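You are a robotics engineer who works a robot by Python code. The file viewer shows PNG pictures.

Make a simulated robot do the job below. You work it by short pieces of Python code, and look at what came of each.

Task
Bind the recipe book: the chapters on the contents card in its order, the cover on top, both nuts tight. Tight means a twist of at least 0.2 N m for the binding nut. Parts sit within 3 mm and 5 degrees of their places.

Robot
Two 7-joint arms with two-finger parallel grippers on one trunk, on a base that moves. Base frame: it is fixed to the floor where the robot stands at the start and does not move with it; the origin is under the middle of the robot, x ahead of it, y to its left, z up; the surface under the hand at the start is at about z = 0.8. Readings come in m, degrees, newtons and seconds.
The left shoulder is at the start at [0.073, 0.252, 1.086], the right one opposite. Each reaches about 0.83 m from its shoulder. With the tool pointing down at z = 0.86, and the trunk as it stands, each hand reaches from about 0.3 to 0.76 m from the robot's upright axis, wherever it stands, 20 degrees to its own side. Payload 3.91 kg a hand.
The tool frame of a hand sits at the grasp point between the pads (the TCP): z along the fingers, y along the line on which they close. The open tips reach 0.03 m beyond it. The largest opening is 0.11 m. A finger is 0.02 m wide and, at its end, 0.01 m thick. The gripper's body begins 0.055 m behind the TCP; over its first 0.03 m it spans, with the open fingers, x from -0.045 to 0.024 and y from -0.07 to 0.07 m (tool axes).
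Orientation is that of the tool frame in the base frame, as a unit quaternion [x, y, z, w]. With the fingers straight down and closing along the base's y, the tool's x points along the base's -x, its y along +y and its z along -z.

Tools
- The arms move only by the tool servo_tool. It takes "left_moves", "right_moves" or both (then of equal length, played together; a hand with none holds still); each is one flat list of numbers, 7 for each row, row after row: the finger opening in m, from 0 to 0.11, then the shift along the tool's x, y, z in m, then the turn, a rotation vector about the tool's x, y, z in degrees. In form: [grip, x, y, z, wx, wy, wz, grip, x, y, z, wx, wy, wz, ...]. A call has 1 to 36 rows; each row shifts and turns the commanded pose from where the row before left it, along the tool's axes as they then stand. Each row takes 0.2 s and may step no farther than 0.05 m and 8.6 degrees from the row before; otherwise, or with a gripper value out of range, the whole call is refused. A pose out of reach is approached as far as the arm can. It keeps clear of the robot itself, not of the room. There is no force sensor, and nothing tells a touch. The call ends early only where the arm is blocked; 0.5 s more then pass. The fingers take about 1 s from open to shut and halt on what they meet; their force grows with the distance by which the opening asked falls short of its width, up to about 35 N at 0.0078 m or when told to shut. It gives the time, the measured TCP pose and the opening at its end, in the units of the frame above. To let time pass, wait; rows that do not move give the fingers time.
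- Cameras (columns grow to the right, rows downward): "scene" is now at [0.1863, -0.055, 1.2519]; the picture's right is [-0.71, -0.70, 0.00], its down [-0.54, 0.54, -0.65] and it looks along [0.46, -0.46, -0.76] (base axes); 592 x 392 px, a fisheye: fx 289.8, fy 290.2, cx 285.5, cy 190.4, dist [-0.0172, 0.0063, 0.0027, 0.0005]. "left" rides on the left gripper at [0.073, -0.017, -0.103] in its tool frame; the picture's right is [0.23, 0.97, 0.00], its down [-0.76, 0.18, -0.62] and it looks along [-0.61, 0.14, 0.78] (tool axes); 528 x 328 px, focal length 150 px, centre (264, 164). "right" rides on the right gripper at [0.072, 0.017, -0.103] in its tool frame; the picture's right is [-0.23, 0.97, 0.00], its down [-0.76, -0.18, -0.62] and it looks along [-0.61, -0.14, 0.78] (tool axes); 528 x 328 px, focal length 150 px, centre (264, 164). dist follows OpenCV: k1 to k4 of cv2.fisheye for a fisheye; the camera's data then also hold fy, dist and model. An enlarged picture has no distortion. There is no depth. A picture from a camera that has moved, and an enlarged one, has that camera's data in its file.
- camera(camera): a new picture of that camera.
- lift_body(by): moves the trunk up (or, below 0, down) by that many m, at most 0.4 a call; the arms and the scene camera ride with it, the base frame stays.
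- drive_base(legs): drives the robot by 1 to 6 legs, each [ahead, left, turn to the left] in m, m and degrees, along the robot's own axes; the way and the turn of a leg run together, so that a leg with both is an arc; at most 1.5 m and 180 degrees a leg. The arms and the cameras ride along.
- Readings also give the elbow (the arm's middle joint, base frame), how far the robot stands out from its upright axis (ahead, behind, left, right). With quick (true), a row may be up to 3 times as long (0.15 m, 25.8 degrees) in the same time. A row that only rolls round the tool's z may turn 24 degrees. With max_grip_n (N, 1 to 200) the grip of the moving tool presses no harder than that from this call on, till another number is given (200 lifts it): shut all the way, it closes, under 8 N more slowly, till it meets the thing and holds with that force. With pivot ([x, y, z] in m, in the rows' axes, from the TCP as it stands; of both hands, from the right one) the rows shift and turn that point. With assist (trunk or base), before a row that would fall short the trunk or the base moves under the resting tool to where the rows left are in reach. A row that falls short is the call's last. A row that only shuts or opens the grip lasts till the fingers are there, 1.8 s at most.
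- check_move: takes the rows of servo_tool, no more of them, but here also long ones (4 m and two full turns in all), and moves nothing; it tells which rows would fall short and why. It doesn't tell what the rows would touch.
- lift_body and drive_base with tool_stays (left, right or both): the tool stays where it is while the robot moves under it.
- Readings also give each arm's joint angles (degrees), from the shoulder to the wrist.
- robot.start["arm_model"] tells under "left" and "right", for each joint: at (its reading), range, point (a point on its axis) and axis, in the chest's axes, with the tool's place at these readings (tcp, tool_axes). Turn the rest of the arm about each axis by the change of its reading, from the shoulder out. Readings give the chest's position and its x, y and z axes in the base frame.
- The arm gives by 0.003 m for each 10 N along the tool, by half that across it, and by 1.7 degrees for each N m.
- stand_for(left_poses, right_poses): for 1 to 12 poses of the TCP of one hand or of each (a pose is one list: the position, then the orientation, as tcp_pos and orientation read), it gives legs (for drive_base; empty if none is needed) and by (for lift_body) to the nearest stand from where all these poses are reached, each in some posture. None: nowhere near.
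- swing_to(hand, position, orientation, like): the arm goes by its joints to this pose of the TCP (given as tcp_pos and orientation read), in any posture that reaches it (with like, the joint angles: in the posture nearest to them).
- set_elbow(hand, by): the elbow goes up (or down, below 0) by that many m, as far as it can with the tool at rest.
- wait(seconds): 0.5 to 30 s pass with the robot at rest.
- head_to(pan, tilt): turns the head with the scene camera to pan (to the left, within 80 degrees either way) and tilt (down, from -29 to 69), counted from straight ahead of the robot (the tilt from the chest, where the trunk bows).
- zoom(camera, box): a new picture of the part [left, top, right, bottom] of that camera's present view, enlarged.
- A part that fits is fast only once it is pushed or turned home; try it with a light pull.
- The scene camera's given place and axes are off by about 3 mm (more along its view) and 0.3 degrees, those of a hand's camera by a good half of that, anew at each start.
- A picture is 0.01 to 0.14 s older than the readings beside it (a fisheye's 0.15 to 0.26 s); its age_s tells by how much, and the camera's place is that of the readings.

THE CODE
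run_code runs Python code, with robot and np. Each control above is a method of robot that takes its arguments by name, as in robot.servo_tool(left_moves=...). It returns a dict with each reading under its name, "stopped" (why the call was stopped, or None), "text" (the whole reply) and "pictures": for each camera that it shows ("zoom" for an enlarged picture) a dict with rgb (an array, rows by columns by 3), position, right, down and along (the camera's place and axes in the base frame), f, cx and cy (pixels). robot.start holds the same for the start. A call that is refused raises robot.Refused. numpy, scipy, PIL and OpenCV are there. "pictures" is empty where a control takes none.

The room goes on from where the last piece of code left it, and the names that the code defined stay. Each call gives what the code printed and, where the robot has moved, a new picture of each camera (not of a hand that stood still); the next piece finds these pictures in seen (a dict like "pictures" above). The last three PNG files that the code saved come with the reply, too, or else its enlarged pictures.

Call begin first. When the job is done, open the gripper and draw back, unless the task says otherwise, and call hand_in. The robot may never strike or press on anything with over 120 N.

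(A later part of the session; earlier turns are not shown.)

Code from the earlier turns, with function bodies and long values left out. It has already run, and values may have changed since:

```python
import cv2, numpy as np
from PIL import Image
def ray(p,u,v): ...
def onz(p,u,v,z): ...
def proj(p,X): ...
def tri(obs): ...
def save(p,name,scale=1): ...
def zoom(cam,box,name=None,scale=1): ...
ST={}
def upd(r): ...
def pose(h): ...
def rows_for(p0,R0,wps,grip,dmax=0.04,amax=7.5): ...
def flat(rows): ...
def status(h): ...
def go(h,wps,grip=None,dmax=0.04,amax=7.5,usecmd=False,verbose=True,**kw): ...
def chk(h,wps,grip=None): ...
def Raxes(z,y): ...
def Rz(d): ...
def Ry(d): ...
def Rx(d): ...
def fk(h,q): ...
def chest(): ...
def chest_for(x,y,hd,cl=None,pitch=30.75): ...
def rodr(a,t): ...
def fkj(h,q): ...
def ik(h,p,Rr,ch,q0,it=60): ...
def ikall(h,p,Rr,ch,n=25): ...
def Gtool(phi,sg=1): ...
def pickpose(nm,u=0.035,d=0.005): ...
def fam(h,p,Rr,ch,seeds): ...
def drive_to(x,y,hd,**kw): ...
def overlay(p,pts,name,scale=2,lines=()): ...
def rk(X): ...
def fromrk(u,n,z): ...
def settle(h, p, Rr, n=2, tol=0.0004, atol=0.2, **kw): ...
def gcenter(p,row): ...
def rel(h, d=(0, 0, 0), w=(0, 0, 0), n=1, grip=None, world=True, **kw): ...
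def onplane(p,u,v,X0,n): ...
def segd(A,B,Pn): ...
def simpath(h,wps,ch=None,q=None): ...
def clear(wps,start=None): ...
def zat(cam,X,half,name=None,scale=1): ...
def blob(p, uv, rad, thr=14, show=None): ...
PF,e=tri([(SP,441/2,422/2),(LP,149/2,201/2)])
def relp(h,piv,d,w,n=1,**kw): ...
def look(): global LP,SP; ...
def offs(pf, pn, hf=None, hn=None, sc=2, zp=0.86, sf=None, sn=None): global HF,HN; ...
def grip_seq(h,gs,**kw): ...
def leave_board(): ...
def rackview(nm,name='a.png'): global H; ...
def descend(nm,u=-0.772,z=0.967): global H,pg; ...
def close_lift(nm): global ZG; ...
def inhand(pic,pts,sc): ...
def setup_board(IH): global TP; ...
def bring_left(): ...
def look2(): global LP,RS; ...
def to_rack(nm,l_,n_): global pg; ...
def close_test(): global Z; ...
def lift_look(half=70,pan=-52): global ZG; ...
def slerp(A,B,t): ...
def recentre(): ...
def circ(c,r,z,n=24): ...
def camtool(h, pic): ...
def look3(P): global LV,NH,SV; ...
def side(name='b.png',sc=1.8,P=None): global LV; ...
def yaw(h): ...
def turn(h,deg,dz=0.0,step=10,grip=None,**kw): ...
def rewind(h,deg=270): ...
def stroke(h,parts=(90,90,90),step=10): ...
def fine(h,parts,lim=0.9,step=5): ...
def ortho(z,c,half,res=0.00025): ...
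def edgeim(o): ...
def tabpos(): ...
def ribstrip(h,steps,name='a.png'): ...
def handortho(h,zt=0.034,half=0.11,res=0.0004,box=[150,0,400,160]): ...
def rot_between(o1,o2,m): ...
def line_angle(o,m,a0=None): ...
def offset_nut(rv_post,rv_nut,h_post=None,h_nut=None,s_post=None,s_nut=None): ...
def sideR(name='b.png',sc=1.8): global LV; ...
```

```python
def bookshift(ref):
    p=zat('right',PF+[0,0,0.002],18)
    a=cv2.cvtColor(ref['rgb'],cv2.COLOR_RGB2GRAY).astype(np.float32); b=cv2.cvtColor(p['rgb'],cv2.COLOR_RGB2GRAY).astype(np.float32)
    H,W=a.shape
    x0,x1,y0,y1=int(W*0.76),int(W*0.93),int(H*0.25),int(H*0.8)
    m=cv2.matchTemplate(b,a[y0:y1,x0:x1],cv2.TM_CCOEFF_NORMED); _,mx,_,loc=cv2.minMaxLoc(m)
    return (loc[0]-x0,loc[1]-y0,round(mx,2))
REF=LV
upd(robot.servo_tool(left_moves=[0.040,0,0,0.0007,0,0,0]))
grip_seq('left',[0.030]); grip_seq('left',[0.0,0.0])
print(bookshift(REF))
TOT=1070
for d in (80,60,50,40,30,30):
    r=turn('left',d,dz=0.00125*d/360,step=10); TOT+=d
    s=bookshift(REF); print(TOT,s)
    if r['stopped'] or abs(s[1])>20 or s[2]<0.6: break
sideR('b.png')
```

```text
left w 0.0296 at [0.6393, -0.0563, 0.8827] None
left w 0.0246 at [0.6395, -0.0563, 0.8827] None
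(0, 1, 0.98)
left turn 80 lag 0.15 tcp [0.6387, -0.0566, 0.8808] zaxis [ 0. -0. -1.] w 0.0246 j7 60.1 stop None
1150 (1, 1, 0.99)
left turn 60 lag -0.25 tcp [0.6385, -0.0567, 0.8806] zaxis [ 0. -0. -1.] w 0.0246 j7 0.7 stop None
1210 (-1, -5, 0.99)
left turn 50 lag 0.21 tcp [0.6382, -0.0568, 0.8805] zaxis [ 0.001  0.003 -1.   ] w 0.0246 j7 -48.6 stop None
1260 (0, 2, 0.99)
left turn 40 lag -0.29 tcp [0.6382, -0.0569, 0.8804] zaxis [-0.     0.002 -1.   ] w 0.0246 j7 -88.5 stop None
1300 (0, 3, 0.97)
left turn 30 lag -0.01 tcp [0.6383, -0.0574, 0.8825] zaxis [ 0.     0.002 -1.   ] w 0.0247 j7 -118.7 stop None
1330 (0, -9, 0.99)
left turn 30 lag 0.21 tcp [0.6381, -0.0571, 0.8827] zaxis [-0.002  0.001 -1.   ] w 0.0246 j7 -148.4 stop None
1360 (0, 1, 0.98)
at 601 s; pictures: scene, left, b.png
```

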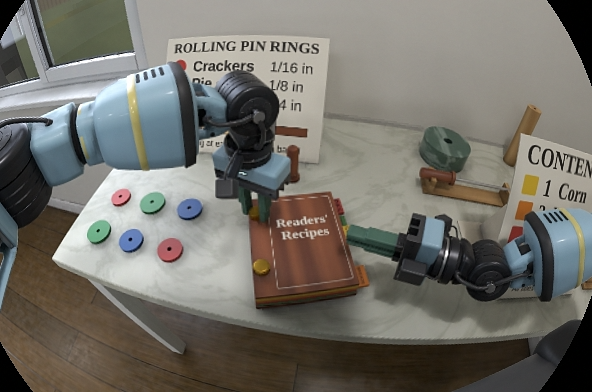

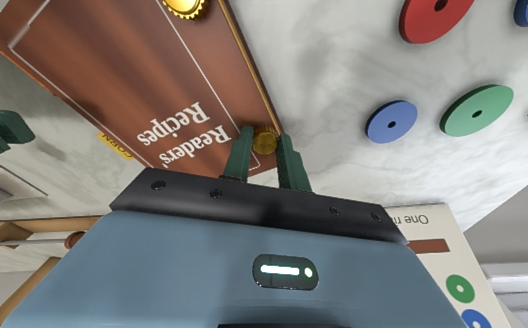

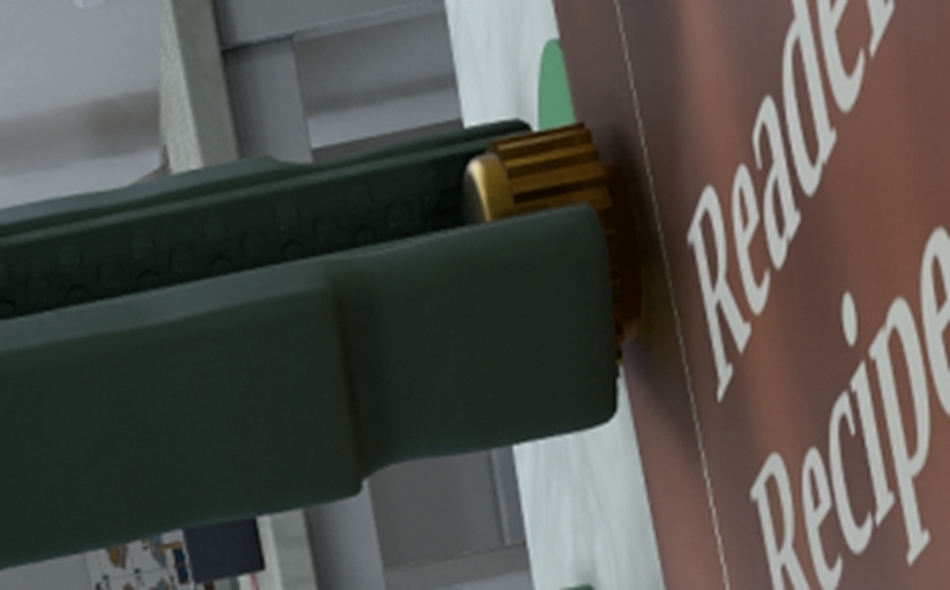

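```python
grip_seq('left',[0.032,0.040]); turn('left',-290,step=18)
z=zoom('left',[215,105,315,175],'c.png',1.5)
sideR('b.png')
```

```text
left w 0.0397 at [0.6378, -0.0569, 0.8827] None
left turn -290 lag 0.24 tcp [0.6383, -0.0571, 0.8828] zaxis [-0.002 -0.004 -1.   ] w 0.0397 j7 136.9 stop None
at 607 s; pictures: scene, left, c.png, b.png
```

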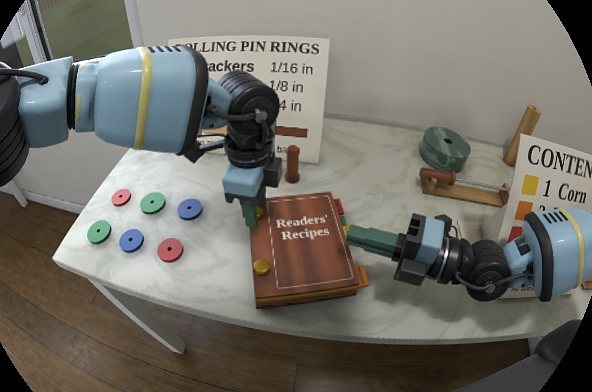

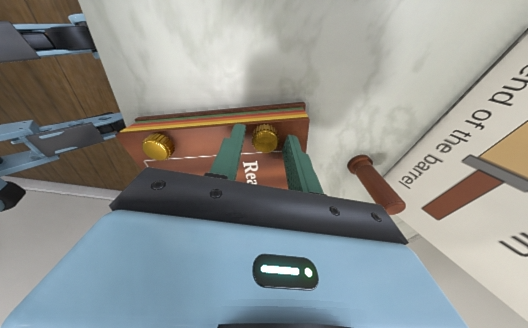

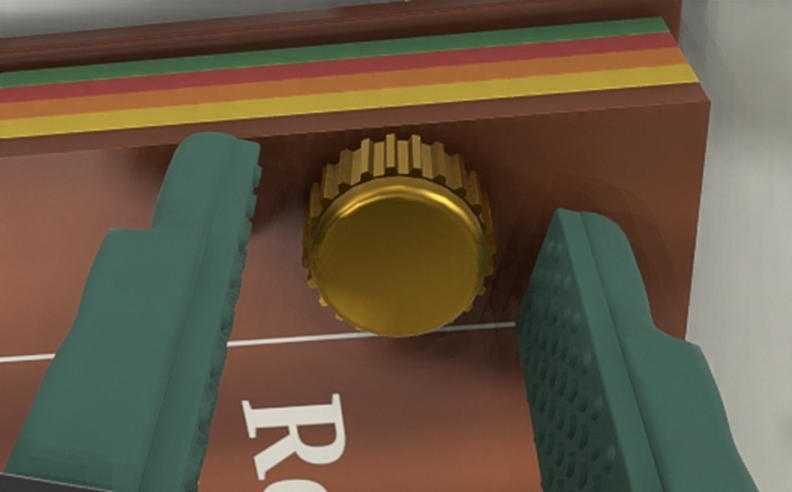

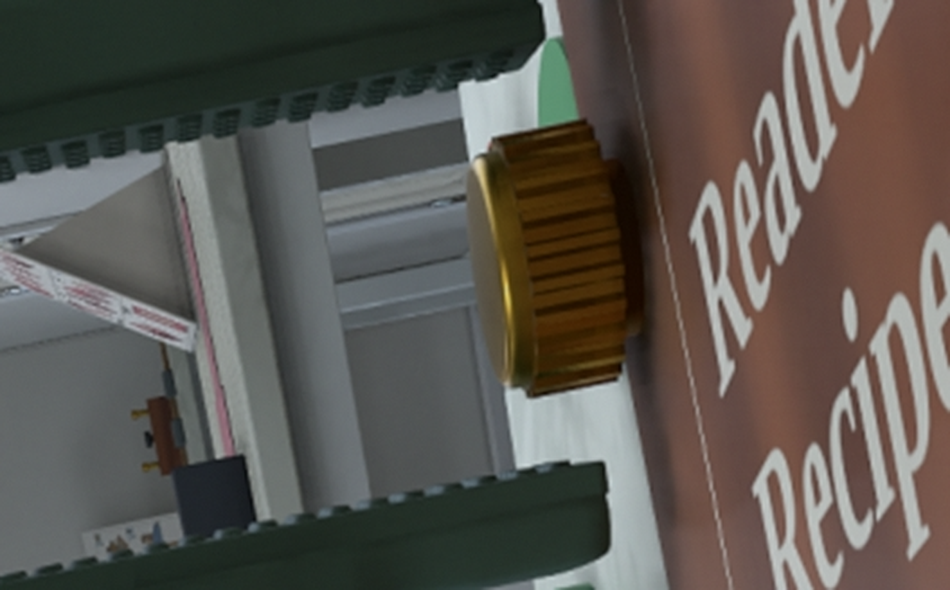

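```python
upd(robot.servo_tool(left_moves=[0.040,0,0,0.0004,0,0,0]))
grip_seq('left',[0.030]); grip_seq('left',[0.0,0.0])
def ribim():
    return zoom('left',[245,120,285,145])['rgb']
ims=[ribim()]
print(ims[0].shape,bookshift(REF))
for d in (10,)*8:
    r=turn('left',d,dz=0.00125*d/360,step=5); TOT+=d
    s=bookshift(REF); print(TOT,s); ims.append(ribim())
    if r['stopped'] or abs(s[1])>25 or s[2]<0.6: break
im=np.vstack([i[40:150] for i in ims]).astype(float); im=np.clip(255*(im/255)**0.6,0,255).astype(np.uint8)
Image.fromarray(im).save('a.png')
sideR('b.png')
```

```text
left w 0.0298 at [0.6379, -0.057, 0.8826] None
left w 0.0242 at [0.6383, -0.057, 0.8827] None
(328, 528, 3) (1, 2, 0.97)
left turn 10 lag 0.3 tcp [0.6383, -0.057, 0.8827] zaxis [-0.001 -0.003 -1.   ] w 0.0242 j7 127.6 stop None
1370 (0, 2, 0.99)
left turn 10 lag -0.2 tcp [0.6382, -0.0569, 0.8826] zaxis [-0.001 -0.003 -1.   ] w 0.0242 j7 117.8 stop None
1380 (1, 0, 0.99)
left turn 10 lag -0.17 tcp [0.6382, -0.0569, 0.8826] zaxis [-0.003 -0.003 -1.   ] w 0.0242 j7 108.0 stop None
1390 (1, 1, 0.99)
left turn 10 lag -0.08 tcp [0.6382, -0.0569, 0.8826] zaxis [-0.005 -0.003 -1.   ] w 0.0242 j7 98.2 stop None
1400 (2, 1, 0.99)
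left turn 10 lag 0.38 tcp [0.6382, -0.0569, 0.8826] zaxis [-0.004 -0.001 -1.   ] w 0.0242 j7 88.9 stop None
1410 (2, 1, 0.98)
left turn 10 lag -0.17 tcp [0.6382, -0.0568, 0.8825] zaxis [-0.002 -0.    -1.   ] w 0.0242 j7 79.3 stop None
1420 (2, 0, 0.99)
left turn 10 lag 0.13 tcp [0.6381, -0.0568, 0.8825] zaxis [-0.002 -0.    -1.   ] w 0.0242 j7 69.6 stop None
1430 (2, 1, 0.99)
left turn 10 lag -0.21 tcp [0.6381, -0.0567, 0.8825] zaxis [-0.002  0.002 -1.   ] w 0.0242 j7 59.8 stop None
1440 (2, 1, 0.99)
at 614 s; pictures: scene, left, a.png, b.png
```

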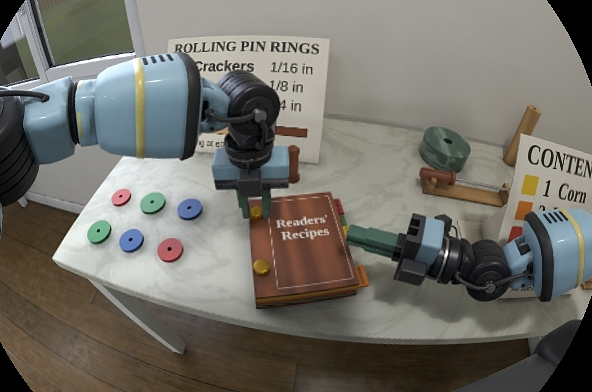

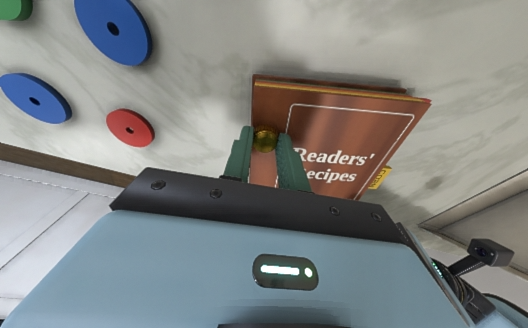

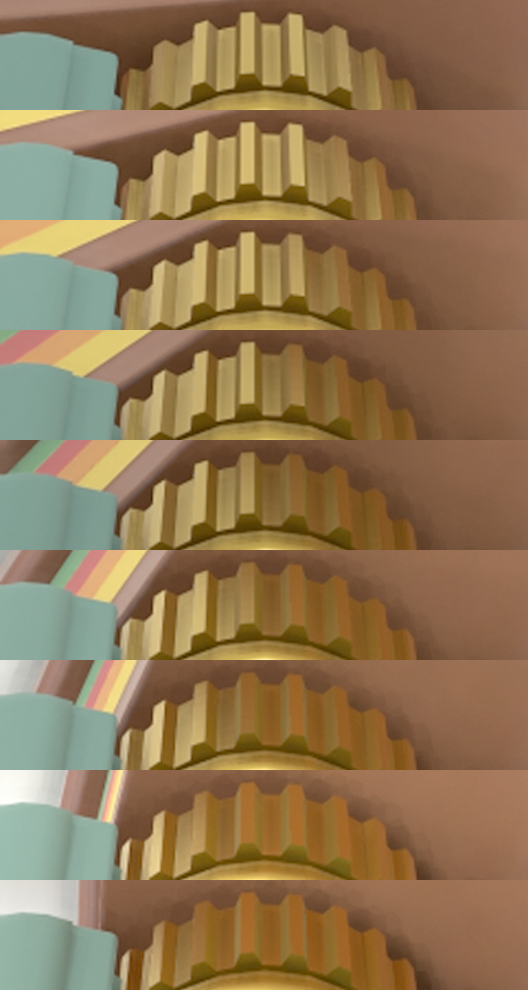

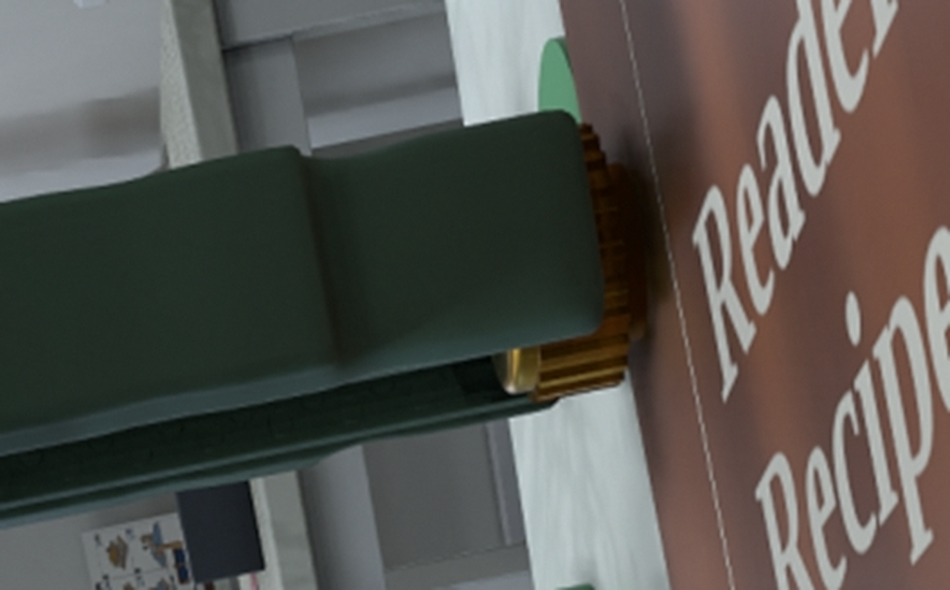

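```python
def more(steps):
    global TOT
    ims=[ribim()]
    for d in steps:
        r=turn('left',d,dz=0.00125*d/360,step=4); TOT+=d
        s=bookshift(REF); print(TOT,s); ims.append(ribim())
        if r['stopped'] or abs(s[1])>25 or s[2]<0.6: break
    im=np.vstack([i[40:150] for i in ims]).astype(float); im=np.clip(255*(im/255)**0.6,0,255).astype(np.uint8)
    Image.fromarray(im).save('a.png')
    sideR('b.png')
more((7,)*6)
```

```text
left turn 7 lag 0.3 tcp [0.6382, -0.0567, 0.8824] zaxis [-0.002  0.002 -1.   ] w 0.0242 j7 53.2 stop None
1447 (2, 1, 0.99)
left turn 7 lag -0.22 tcp [0.6379, -0.0567, 0.8817] zaxis [-0.001  0.004 -1.   ] w 0.0242 j7 46.0 stop None
1454 (1, -4, 0.98)
left turn 7 lag 0.27 tcp [0.6379, -0.0567, 0.8816] zaxis [ 0.001  0.002 -1.   ] w 0.0242 j7 39.4 stop None
1461 (2, -3, 0.98)
left turn 7 lag 0.15 tcp [0.6378, -0.0565, 0.8816] zaxis [ 0. -0. -1.] w 0.0242 j7 32.8 stop None
1468 (2, -1, 0.98)
left turn 7 lag -0.11 tcp [0.6378, -0.0565, 0.8816] zaxis [ 0.003 -0.003 -1.   ] w 0.0242 j7 25.9 stop None
1475 (2, -2, 0.98)
left turn 7 lag 0.12 tcp [0.6378, -0.0562, 0.8816] zaxis [ 0.006 -0.005 -1.   ] w 0.0242 j7 19.2 stop None
1482 (1, 0, 0.97)
at 618 s; pictures: scene, left, a.png, b.png
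```

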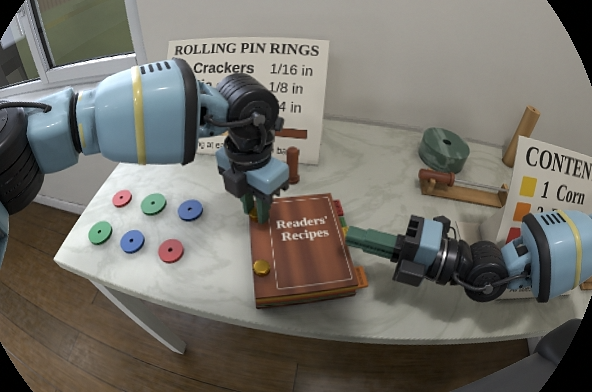

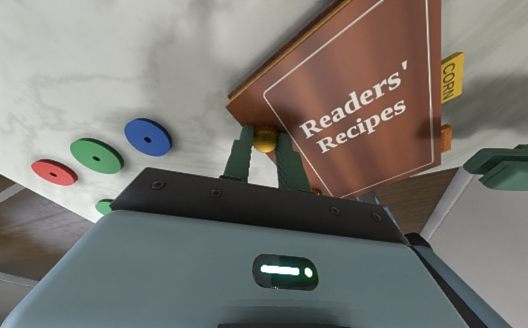

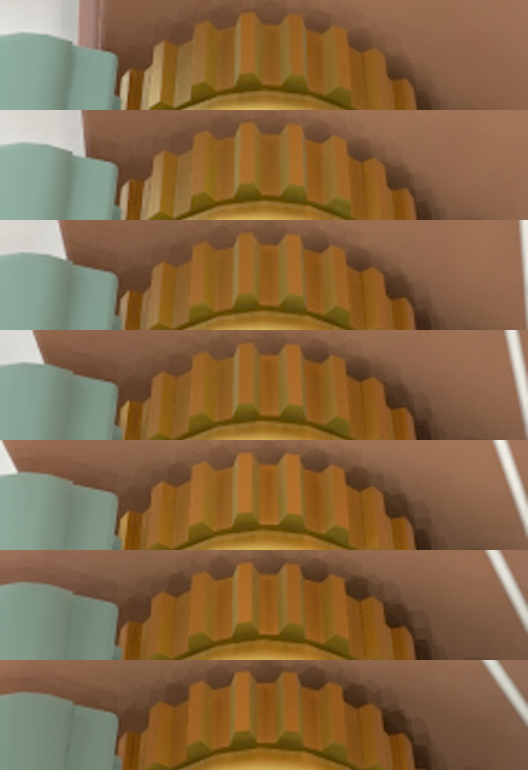

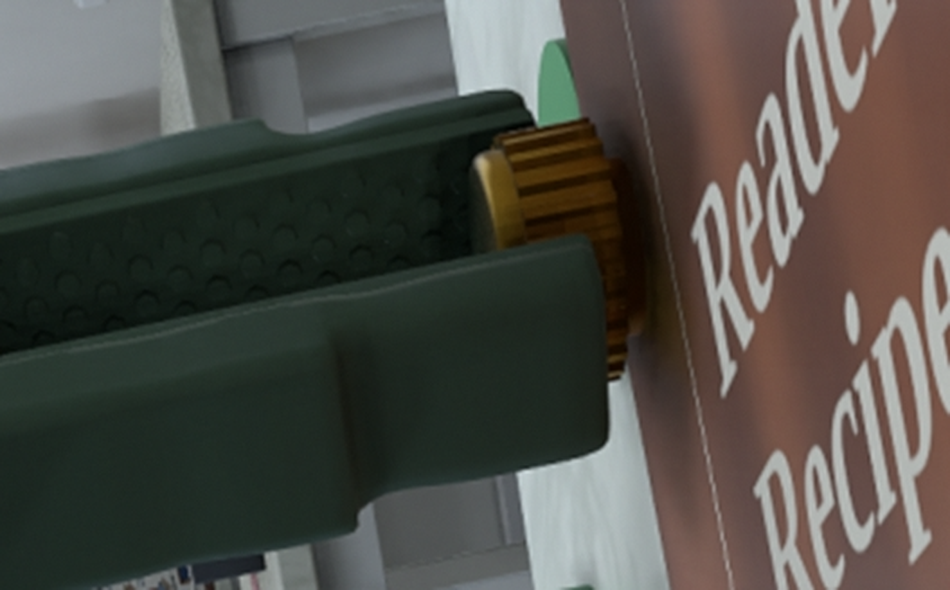

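```python
more((7,)*6)
```

```text
left turn 7 lag -0.13 tcp [0.6379, -0.0562, 0.8816] zaxis [-0.003 -0.001 -1.   ] w 0.0242 j7 11.9 stop None
1489 (2, 0, 0.98)
left turn 7 lag 0.06 tcp [0.6381, -0.0575, 0.8814] zaxis [-0.002 -0.006 -1.   ] w 0.0242 j7 5.0 stop None
1496 (2, -3, 0.97)
left turn 7 lag 0.01 tcp [0.6382, -0.0575, 0.8814] zaxis [-0.002 -0.003 -1.   ] w 0.0242 j7 -1.9 stop None
1503 (2, -3, 0.97)
left turn 7 lag -0.43 tcp [0.6383, -0.0575, 0.8814] zaxis [-0.003 -0.003 -1.   ] w 0.0242 j7 -9.2 stop None
1510 (3, -2, 0.98)
left turn 7 lag 0.26 tcp [0.6383, -0.0575, 0.8813] zaxis [-0.001 -0.004 -1.   ] w 0.0242 j7 -15.7 stop None
1517 (2, 0, 0.99)
left turn 7 lag 0.19 tcp [0.6384, -0.0574, 0.8813] zaxis [-0.003 -0.003 -1.   ] w 0.0242 j7 -22.7 stop None
1524 (5, 0, 0.98)
at 623 s; pictures: scene, left, a.png, b.png
```

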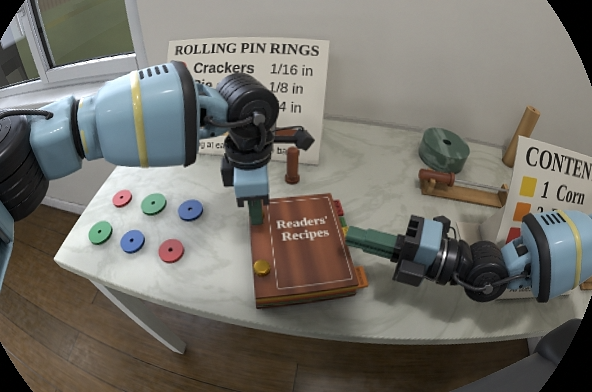

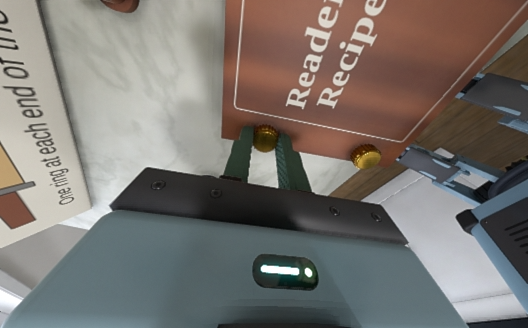

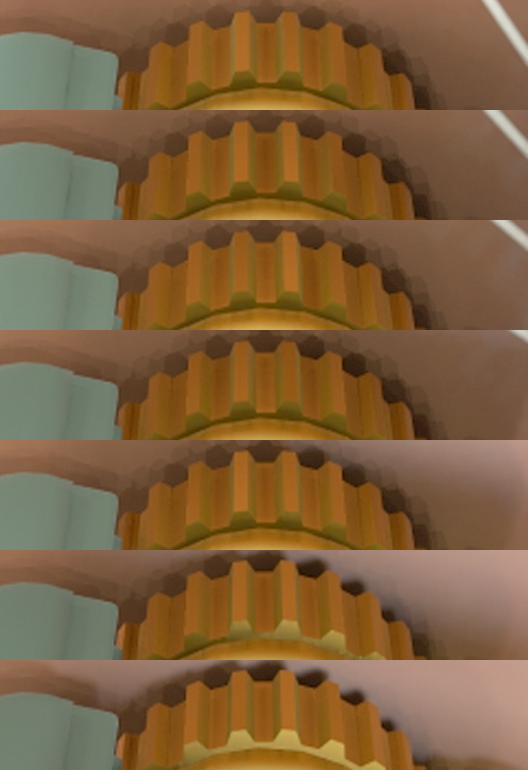

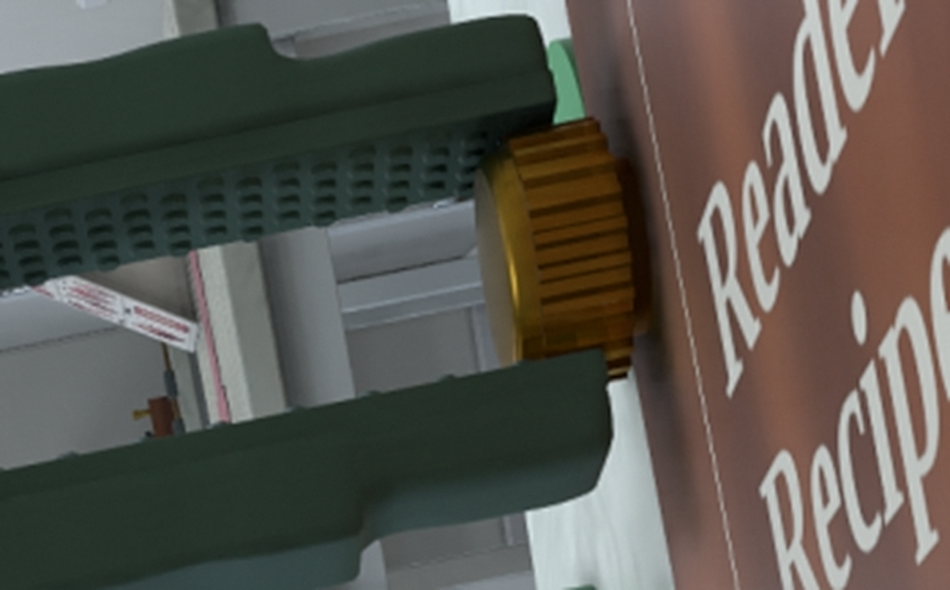

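```python
more((5,)*6)
```

```text
left turn 5 lag 0.21 tcp [0.6384, -0.0574, 0.8813] zaxis [-0.    -0.003 -1.   ] w 0.0242 j7 -27.4 stop None
1529 (2, 0, 0.98)
left turn 5 lag 0.12 tcp [0.6384, -0.0573, 0.8813] zaxis [-0.    -0.003 -1.   ] w 0.0242 j7 -32.3 stop None
1534 (3, -1, 0.97)
left turn 5 lag -0.16 tcp [0.6384, -0.0573, 0.8812] zaxis [ 0.004 -0.002 -1.   ] w 0.0242 j7 -37.2 stop None
1539 (3, -1, 0.99)
left turn 5 lag 0.04 tcp [0.6385, -0.0573, 0.8812] zaxis [ 0.003 -0.005 -1.   ] w 0.0242 j7 -42.2 stop None
1544 (2, 0, 0.98)
left turn 5 lag -0.05 tcp [0.6385, -0.0574, 0.8812] zaxis [ 0.004  0.    -1.   ] w 0.0243 j7 -47.2 stop None
1549 (3, -1, 0.98)
left turn 5 lag 0.28 tcp [0.6386, -0.0576, 0.8811] zaxis [ 0.001  0.003 -1.   ] w 0.0243 j7 -51.9 stop None
1554 (2, 0, 0.99)
at 627 s; pictures: scene, left, a.png, b.png
```

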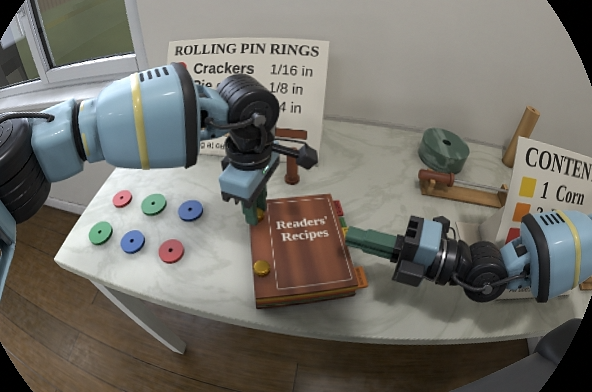

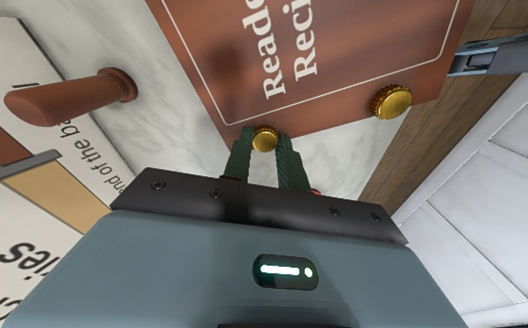

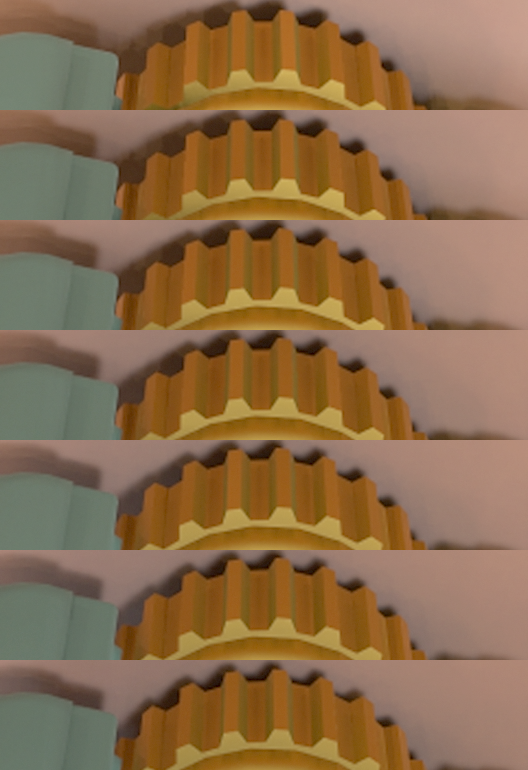

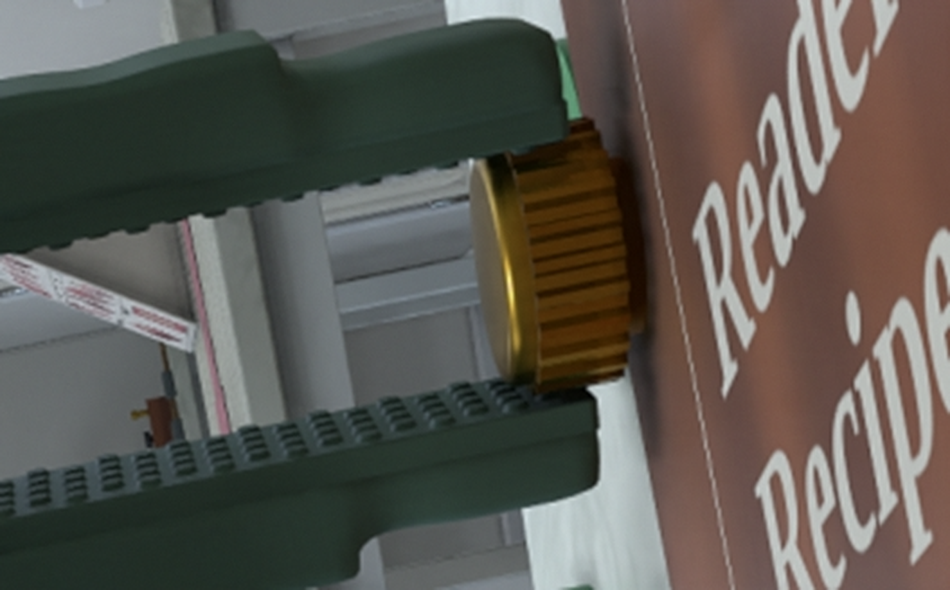

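```python
more((5,)*6)
```

```text
left turn 5 lag -0.13 tcp [0.6386, -0.0576, 0.8811] zaxis [ 0.004  0.002 -1.   ] w 0.0243 j7 -56.8 stop None
1559 (3, -1, 0.99)
left turn 5 lag 0.08 tcp [0.6386, -0.0577, 0.8811] zaxis [ 0.002  0.001 -1.   ] w 0.0243 j7 -61.8 stop None
1564 (2, 0, 0.98)
left turn 5 lag -0.34 tcp [0.6386, -0.0578, 0.8811] zaxis [ 0.003 -0.001 -1.   ] w 0.0243 j7 -67.1 stop None
1569 (3, 0, 0.95)
left turn 5 lag 0.29 tcp [0.6388, -0.0574, 0.8815] zaxis [-0.001  0.002 -1.   ] w 0.0248 j7 -72.0 stop None
1574 (3, 0, 0.9)
left turn 5 lag 0.07 tcp [0.6384, -0.0577, 0.8815] zaxis [ 0.002 -0.001 -1.   ] w 0.0246 j7 -76.7 stop None
1579 (3, 0, 0.88)
left turn 5 lag -0.45 tcp [0.6375, -0.0579, 0.8814] zaxis [-0.004 -0.001 -1.   ] w 0.0246 j7 -82.2 stop None
1584 (2, 0, 0.91)
at 631 s; pictures: scene, left, a.png, b.png
```

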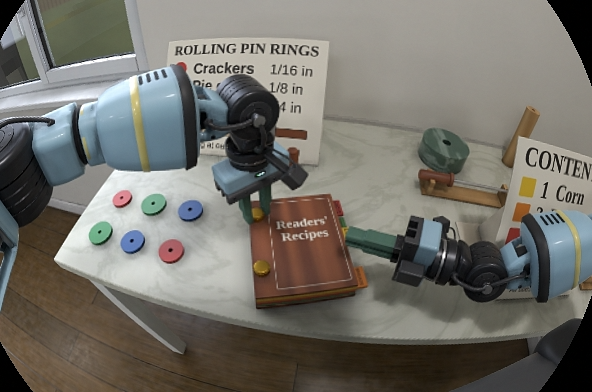

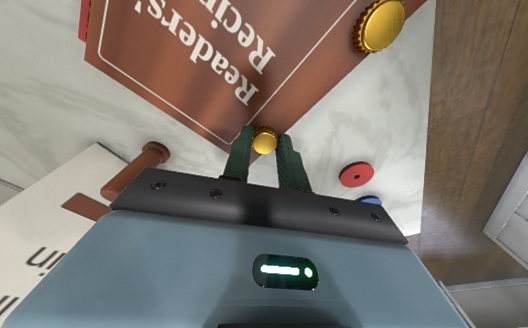

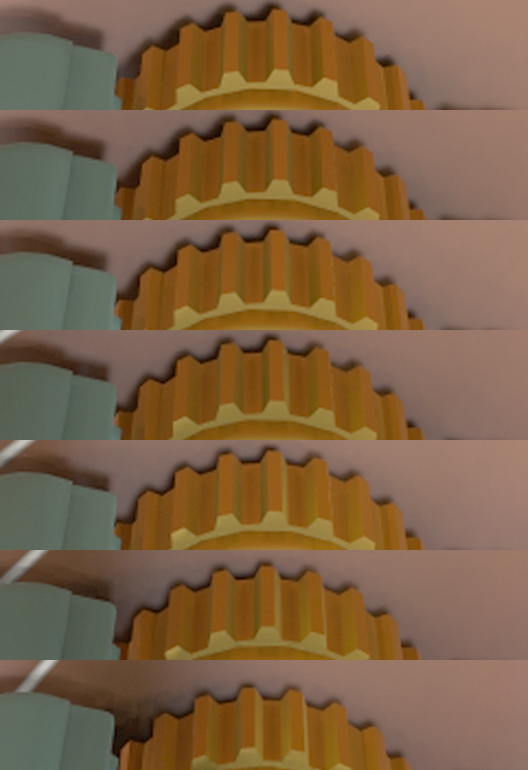

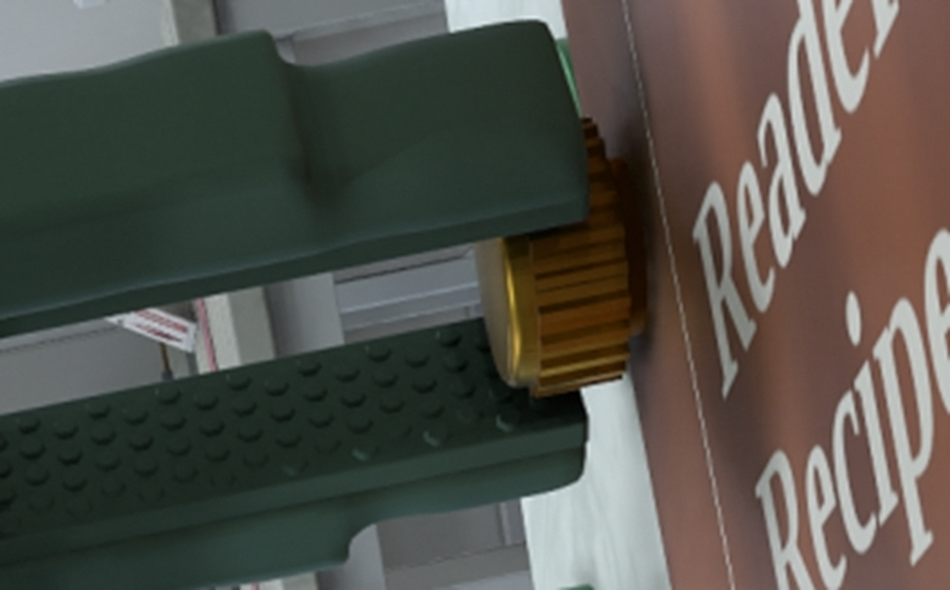

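```python
def meas(n=3):
    out=[]
    for i in range(n):
        o,m=handortho('left'); out.append(line_angle(o,m))
    return out,o
a0,o0=meas(); print(a0, yaw('left'), ST['left_joint angles'])
Image.fromarray(o0).save('a.png')
P0=robot.camera(camera='left')['pictures']['left']
```

```text
[[(np.float64(61.411), np.float64(29.02), 716), (np.float64(151.362), np.float64(21.98), 928)], [(np.float64(61.41), np.float64(29.02), 723), (np.float64(151.359), np.float64(21.98), 943)], [(np.float64(61.411), np.float64(29.02), 731), (np.float64(151.357), np.float64(21.99), 952)]] -153.76160943041674 [127.4, 9.8, -101.2, 78.0, -81.5, 81.3, -82.2]
at 631 s; pictures: a.png
```

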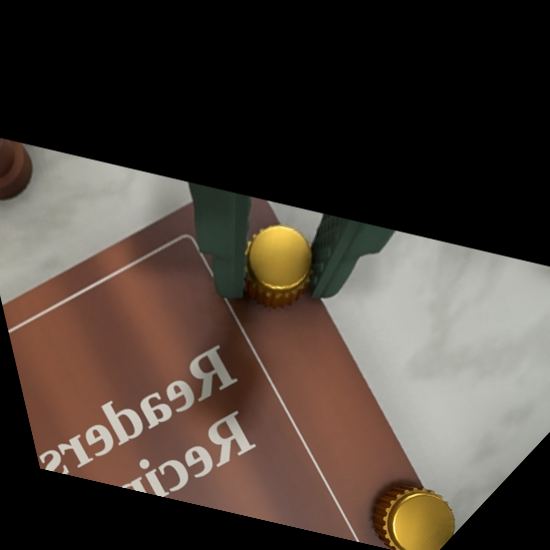

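```python
grip_seq('left',[0.032,0.040])
a1,o1=meas(); print(a1, yaw('left'), ST['left_joint angles'])
z=zoom('left',[215,105,315,175],'c.png',1.5)
sideR('b.png')
```

```text
left w 0.0399 at [0.6376, -0.0564, 0.8815] None
[[(np.float64(62.186), np.float64(28.47), 716), (np.float64(152.085), np.float64(22.8), 917)], [(np.float64(62.148), np.float64(28.42), 739), (np.float64(152.092), np.float64(22.79), 938)], [(np.float64(62.161), np.float64(28.44), 722), (np.float64(152.088), np.float64(22.8), 922)]] -154.5694593176699 [127.3, 9.9, -101.2, 78.1, -81.5, 81.3, -82.8]
at 632 s; pictures: scene, left, c.png, b.png
```

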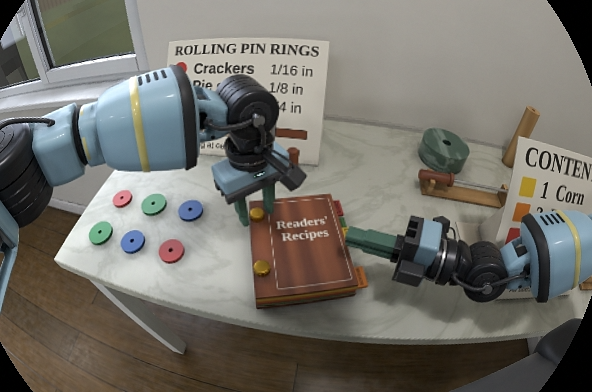

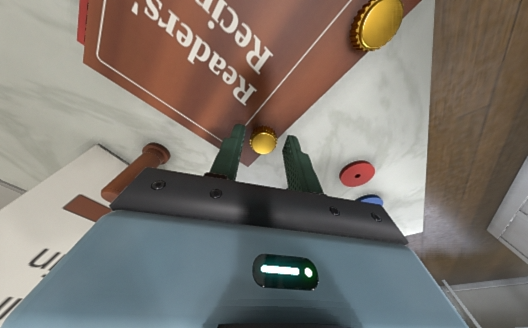

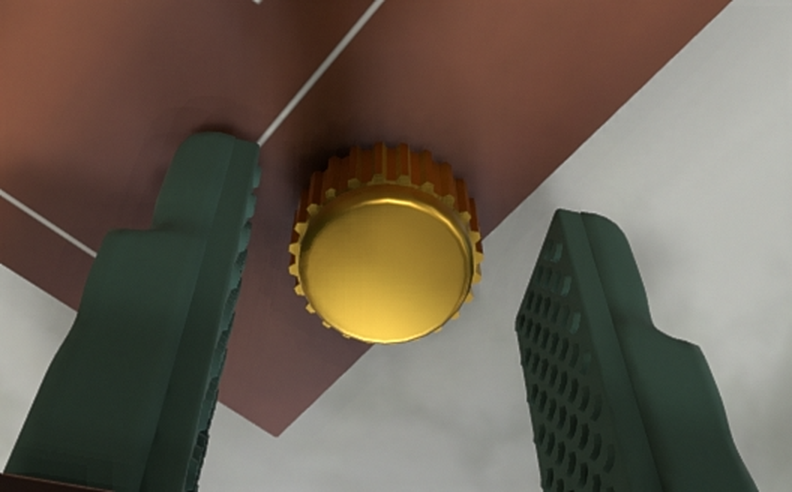

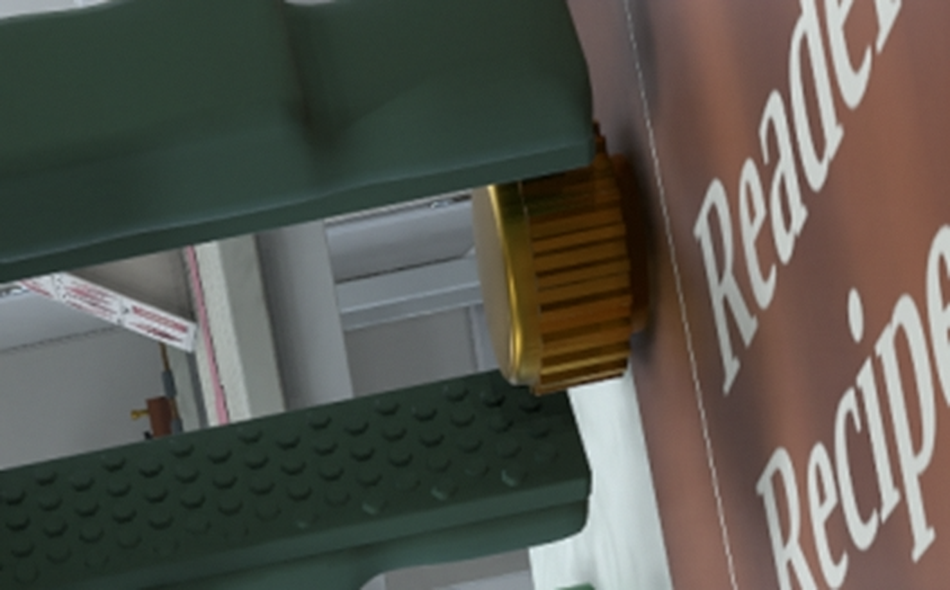

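```python
rel('left',[0,0,0.035],[0,0,0],world=True)
status('left')
turn('left',-100,step=18)
p,Rr=pose('left')
print(chk('left',[(np.array([0.527,-0.054,0.916]),Rr)]))
```

```text
left moved mm [-1.   0.9 35.2] deg [0. 0. 0.] at [ 0.6366 -0.0555  0.9167] w 0.0399 stop None
left tcp [ 0.6366 -0.0555  0.9167] z [-0.003 -0.003 -1.   ] y [-0.429  0.903 -0.001] w 0.0399 j [132.5, 10.1, -100.9, 78.4, -77.2, 83.5, -83.3] elb [0.5109, 0.2251, 1.1366]
left turn -100 lag 0.57 tcp [0.6365, -0.0553, 0.9166] zaxis [ 0.003 -0.004 -1.   ] w 0.0399 j7 16.1 stop None
every row is in reach
{'stopped': None, 'text': 'every row is in reach', 'every row is in reach': '', 'pictures': {}}
at 634 s; pictures: scene, left
```

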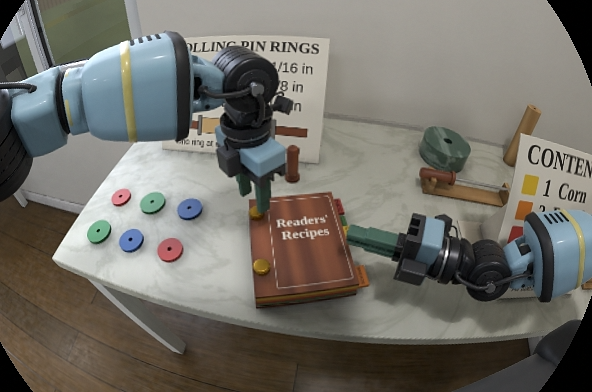

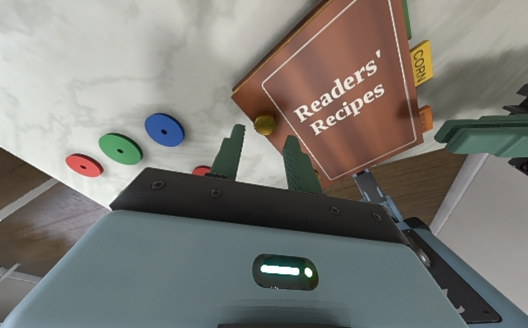

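```python
zA=zoom('left',[215,95,315,165],'a.png',1.2)
go('left',[(np.array([0.527,-0.054,0.9166]),Rr)],dmax=0.025)
status('left')
zB=zoom('left',[215,95,315,165],'c.png',1.2)
```

```text
err mm [ 1.4 -0.7 -0.1] deg [-0.05 -0.1  -0.26]
left tcp [ 0.5284 -0.0547  0.9165] z [ 0.004 -0.005 -1.   ] y [-0.812 -0.584 -0.001] w 0.0399 j [140.9, 12.9, -107.4, 103.6, -73.7, 73.5, 35.8] elb [0.5007, 0.243, 1.1831]
left tcp [ 0.5284 -0.0547  0.9165] z [ 0.004 -0.005 -1.   ] y [-0.812 -0.584 -0.001] w 0.0399 j [140.9, 12.9, -107.4, 103.6, -73.7, 73.5, 35.8] elb [0.5007, 0.243, 1.1831]
at 636 s; pictures: scene, left, a.png, c.png
```

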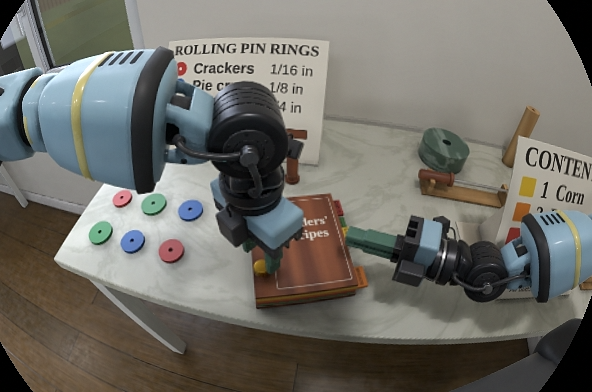

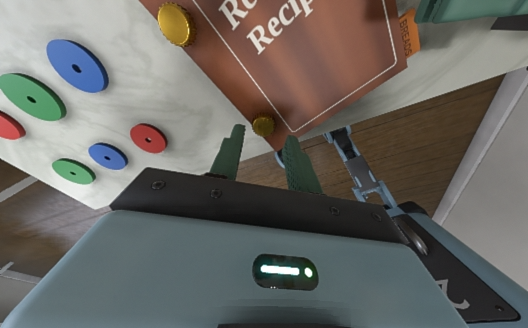

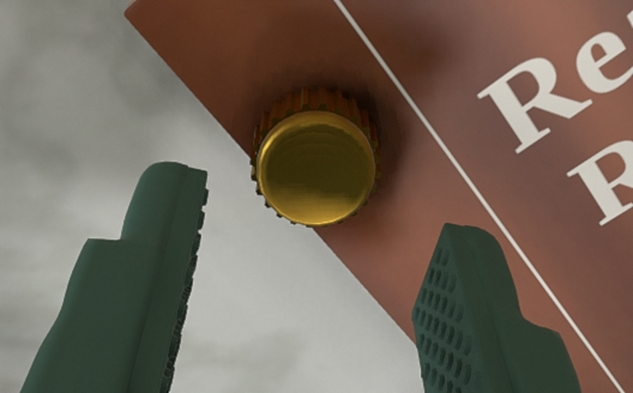

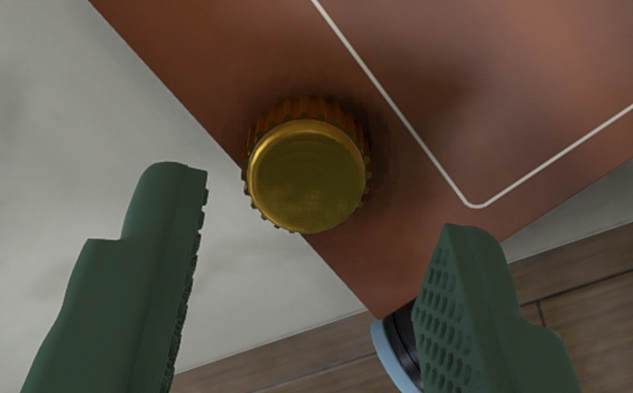

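```python
upd(robot.servo_tool(left_moves=[0.040,-0.0022,-0.0014,0,0,0,0]+[0.040,0,0,0.012,0,0,0]*2+[0.040,0,0,0.009,0,0,0]))
status('left')
z=zoom('left',[215,105,315,175],'c.png',1.5)
```

```text
left tcp [ 0.5279 -0.0524  0.8842] z [ 0.003 -0.004 -1.   ] y [-0.812 -0.584 -0.   ] w 0.0399 j [137.9, 12.6, -109.7, 104.0, -77.2, 71.0, 36.7] elb [0.5044, 0.2434, 1.1691]
at 637 s; pictures: scene, left, c.png
```

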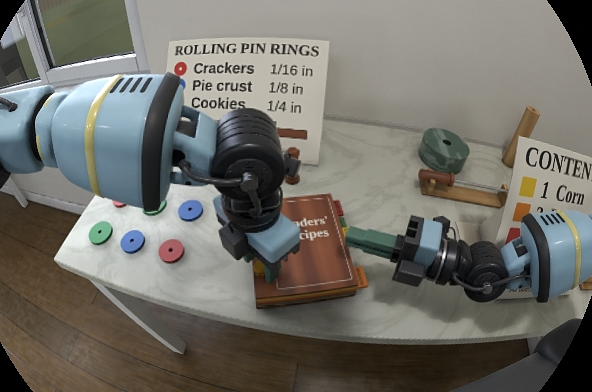

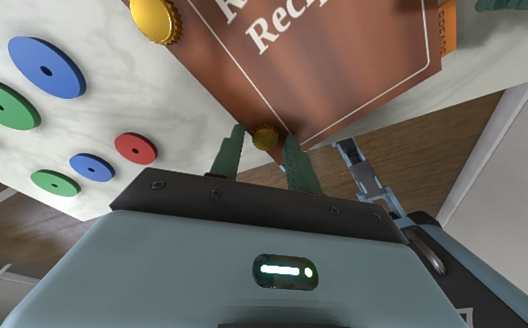

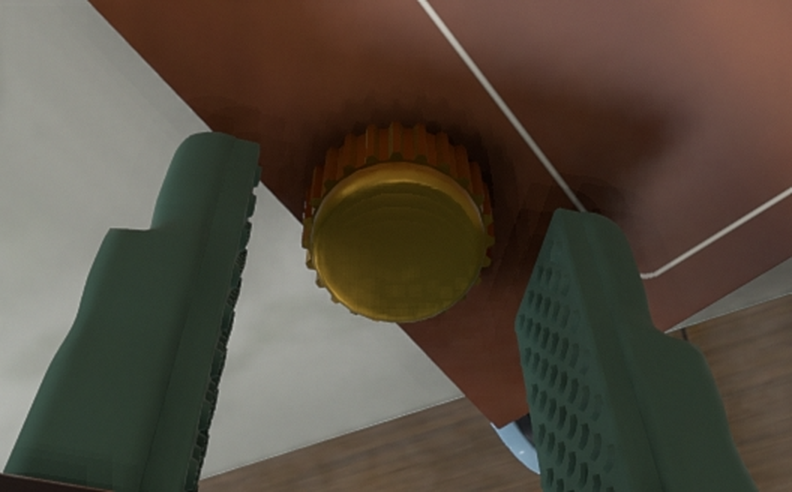

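```python
upd(robot.servo_tool(left_moves=[0.040,0.0007,0.0002,0.0023,0,0,0]))
sideR('b.png'); REF=LV
grip_seq('left',[0.030]); grip_seq('left',[0.0,0.0])
TOT=0
more((3,)*5)
```

```text
left w 0.0297 at [0.5287, -0.0534, 0.8822] None
left w 0.0248 at [0.529, -0.0531, 0.8822] None
left turn 3 lag 0.28 tcp [0.529, -0.0531, 0.8822] zaxis [ 0.003 -0.004 -1.   ] w 0.0248 j7 34.3 stop None
3 (0, 0, 0.98)
left turn 3 lag 0.07 tcp [0.529, -0.053, 0.8822] zaxis [ 0.001 -0.003 -1.   ] w 0.0248 j7 31.4 stop None
6 (0, 0, 0.96)
left turn 3 lag 0.07 tcp [0.5291, -0.053, 0.8822] zaxis [-0.002 -0.003 -1.   ] w 0.0244 j7 28.5 stop None
9 (1, 0, 0.96)
left turn 3 lag -0.24 tcp [0.5291, -0.053, 0.8822] zaxis [ 0.003 -0.007 -1.   ] w 0.0244 j7 25.3 stop None
12 (1, 0, 0.93)
left turn 3 lag 0.27 tcp [0.5291, -0.053, 0.8821] zaxis [ 0.002 -0.004 -1.   ] w 0.0244 j7 22.6 stop None
15 (0, -1, 0.91)
at 641 s; pictures: scene, left, a.png, b.png
```

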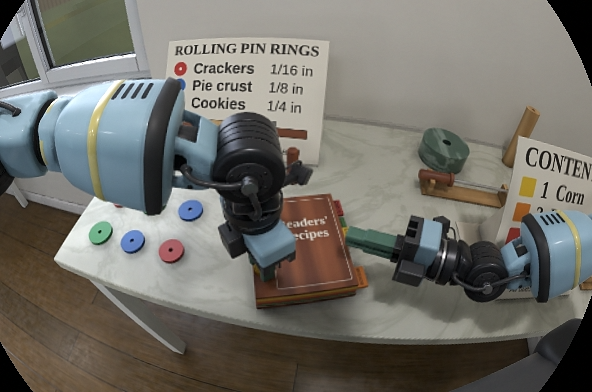

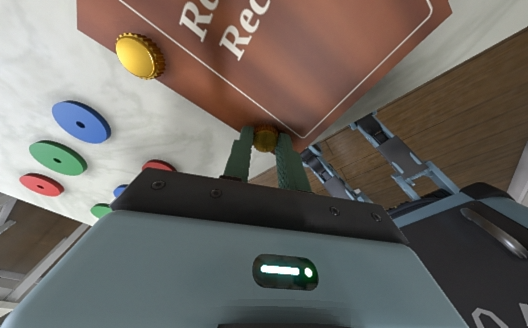

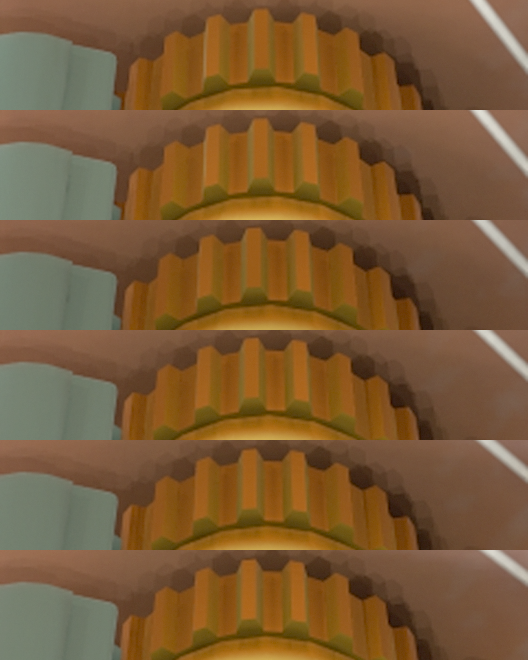

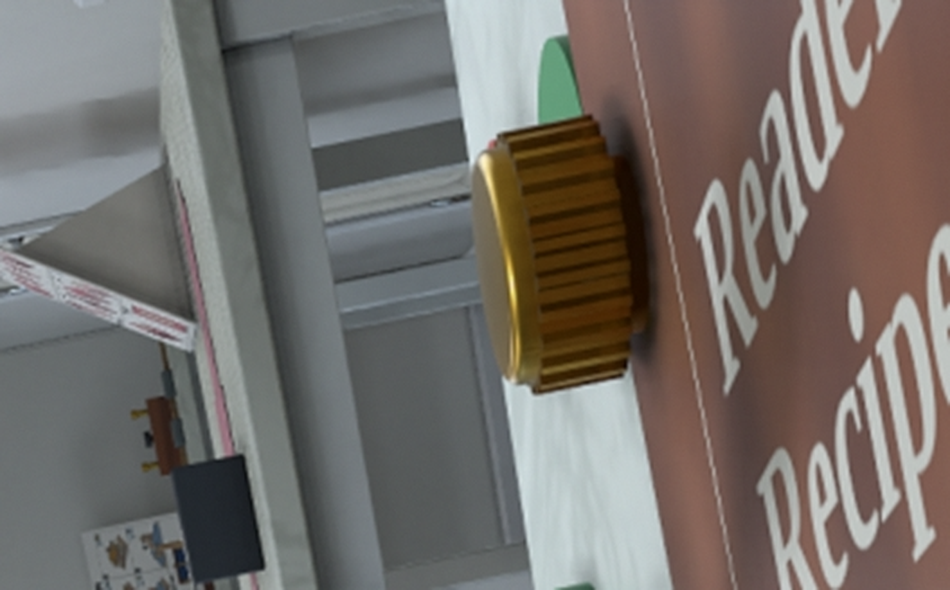

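```python
a0,o0=meas(2); print(a0, yaw('left'), ST['left_joint angles'])
grip_seq('left',[0.032,0.040])
a1,o1=meas(2); print(a1, yaw('left'), ST['left_joint angles'])
z=zoom('left',[215,105,315,175],'c.png',1.5)
Image.fromarray(np.hstack([o0,o1])).save('a.png')
```

```text
[[(np.float64(66.15), np.float64(22.67), 1116), (np.float64(156.237), np.float64(-32.54), 822)], [(np.float64(66.148), np.float64(22.66), 1120), (np.float64(156.237), np.float64(-32.54), 826)]] -68.81054601412085 [136.5, 12.9, -108.6, 103.8, -78.4, 71.9, 22.6]
left w 0.0403 at [0.529, -0.0531, 0.8819] None
[[(np.float64(66.998), np.float64(22.54), 1125), (np.float64(157.08), np.float64(-32.57), 834)], [(np.float64(66.999), np.float64(22.54), 1132), (np.float64(157.081), np.float64(-32.58), 844)]] -69.3828961538936 [136.5, 12.9, -108.6, 103.9, -78.5, 72.0, 22.0]
at 642 s; pictures: scene, left, c.png, a.png
```

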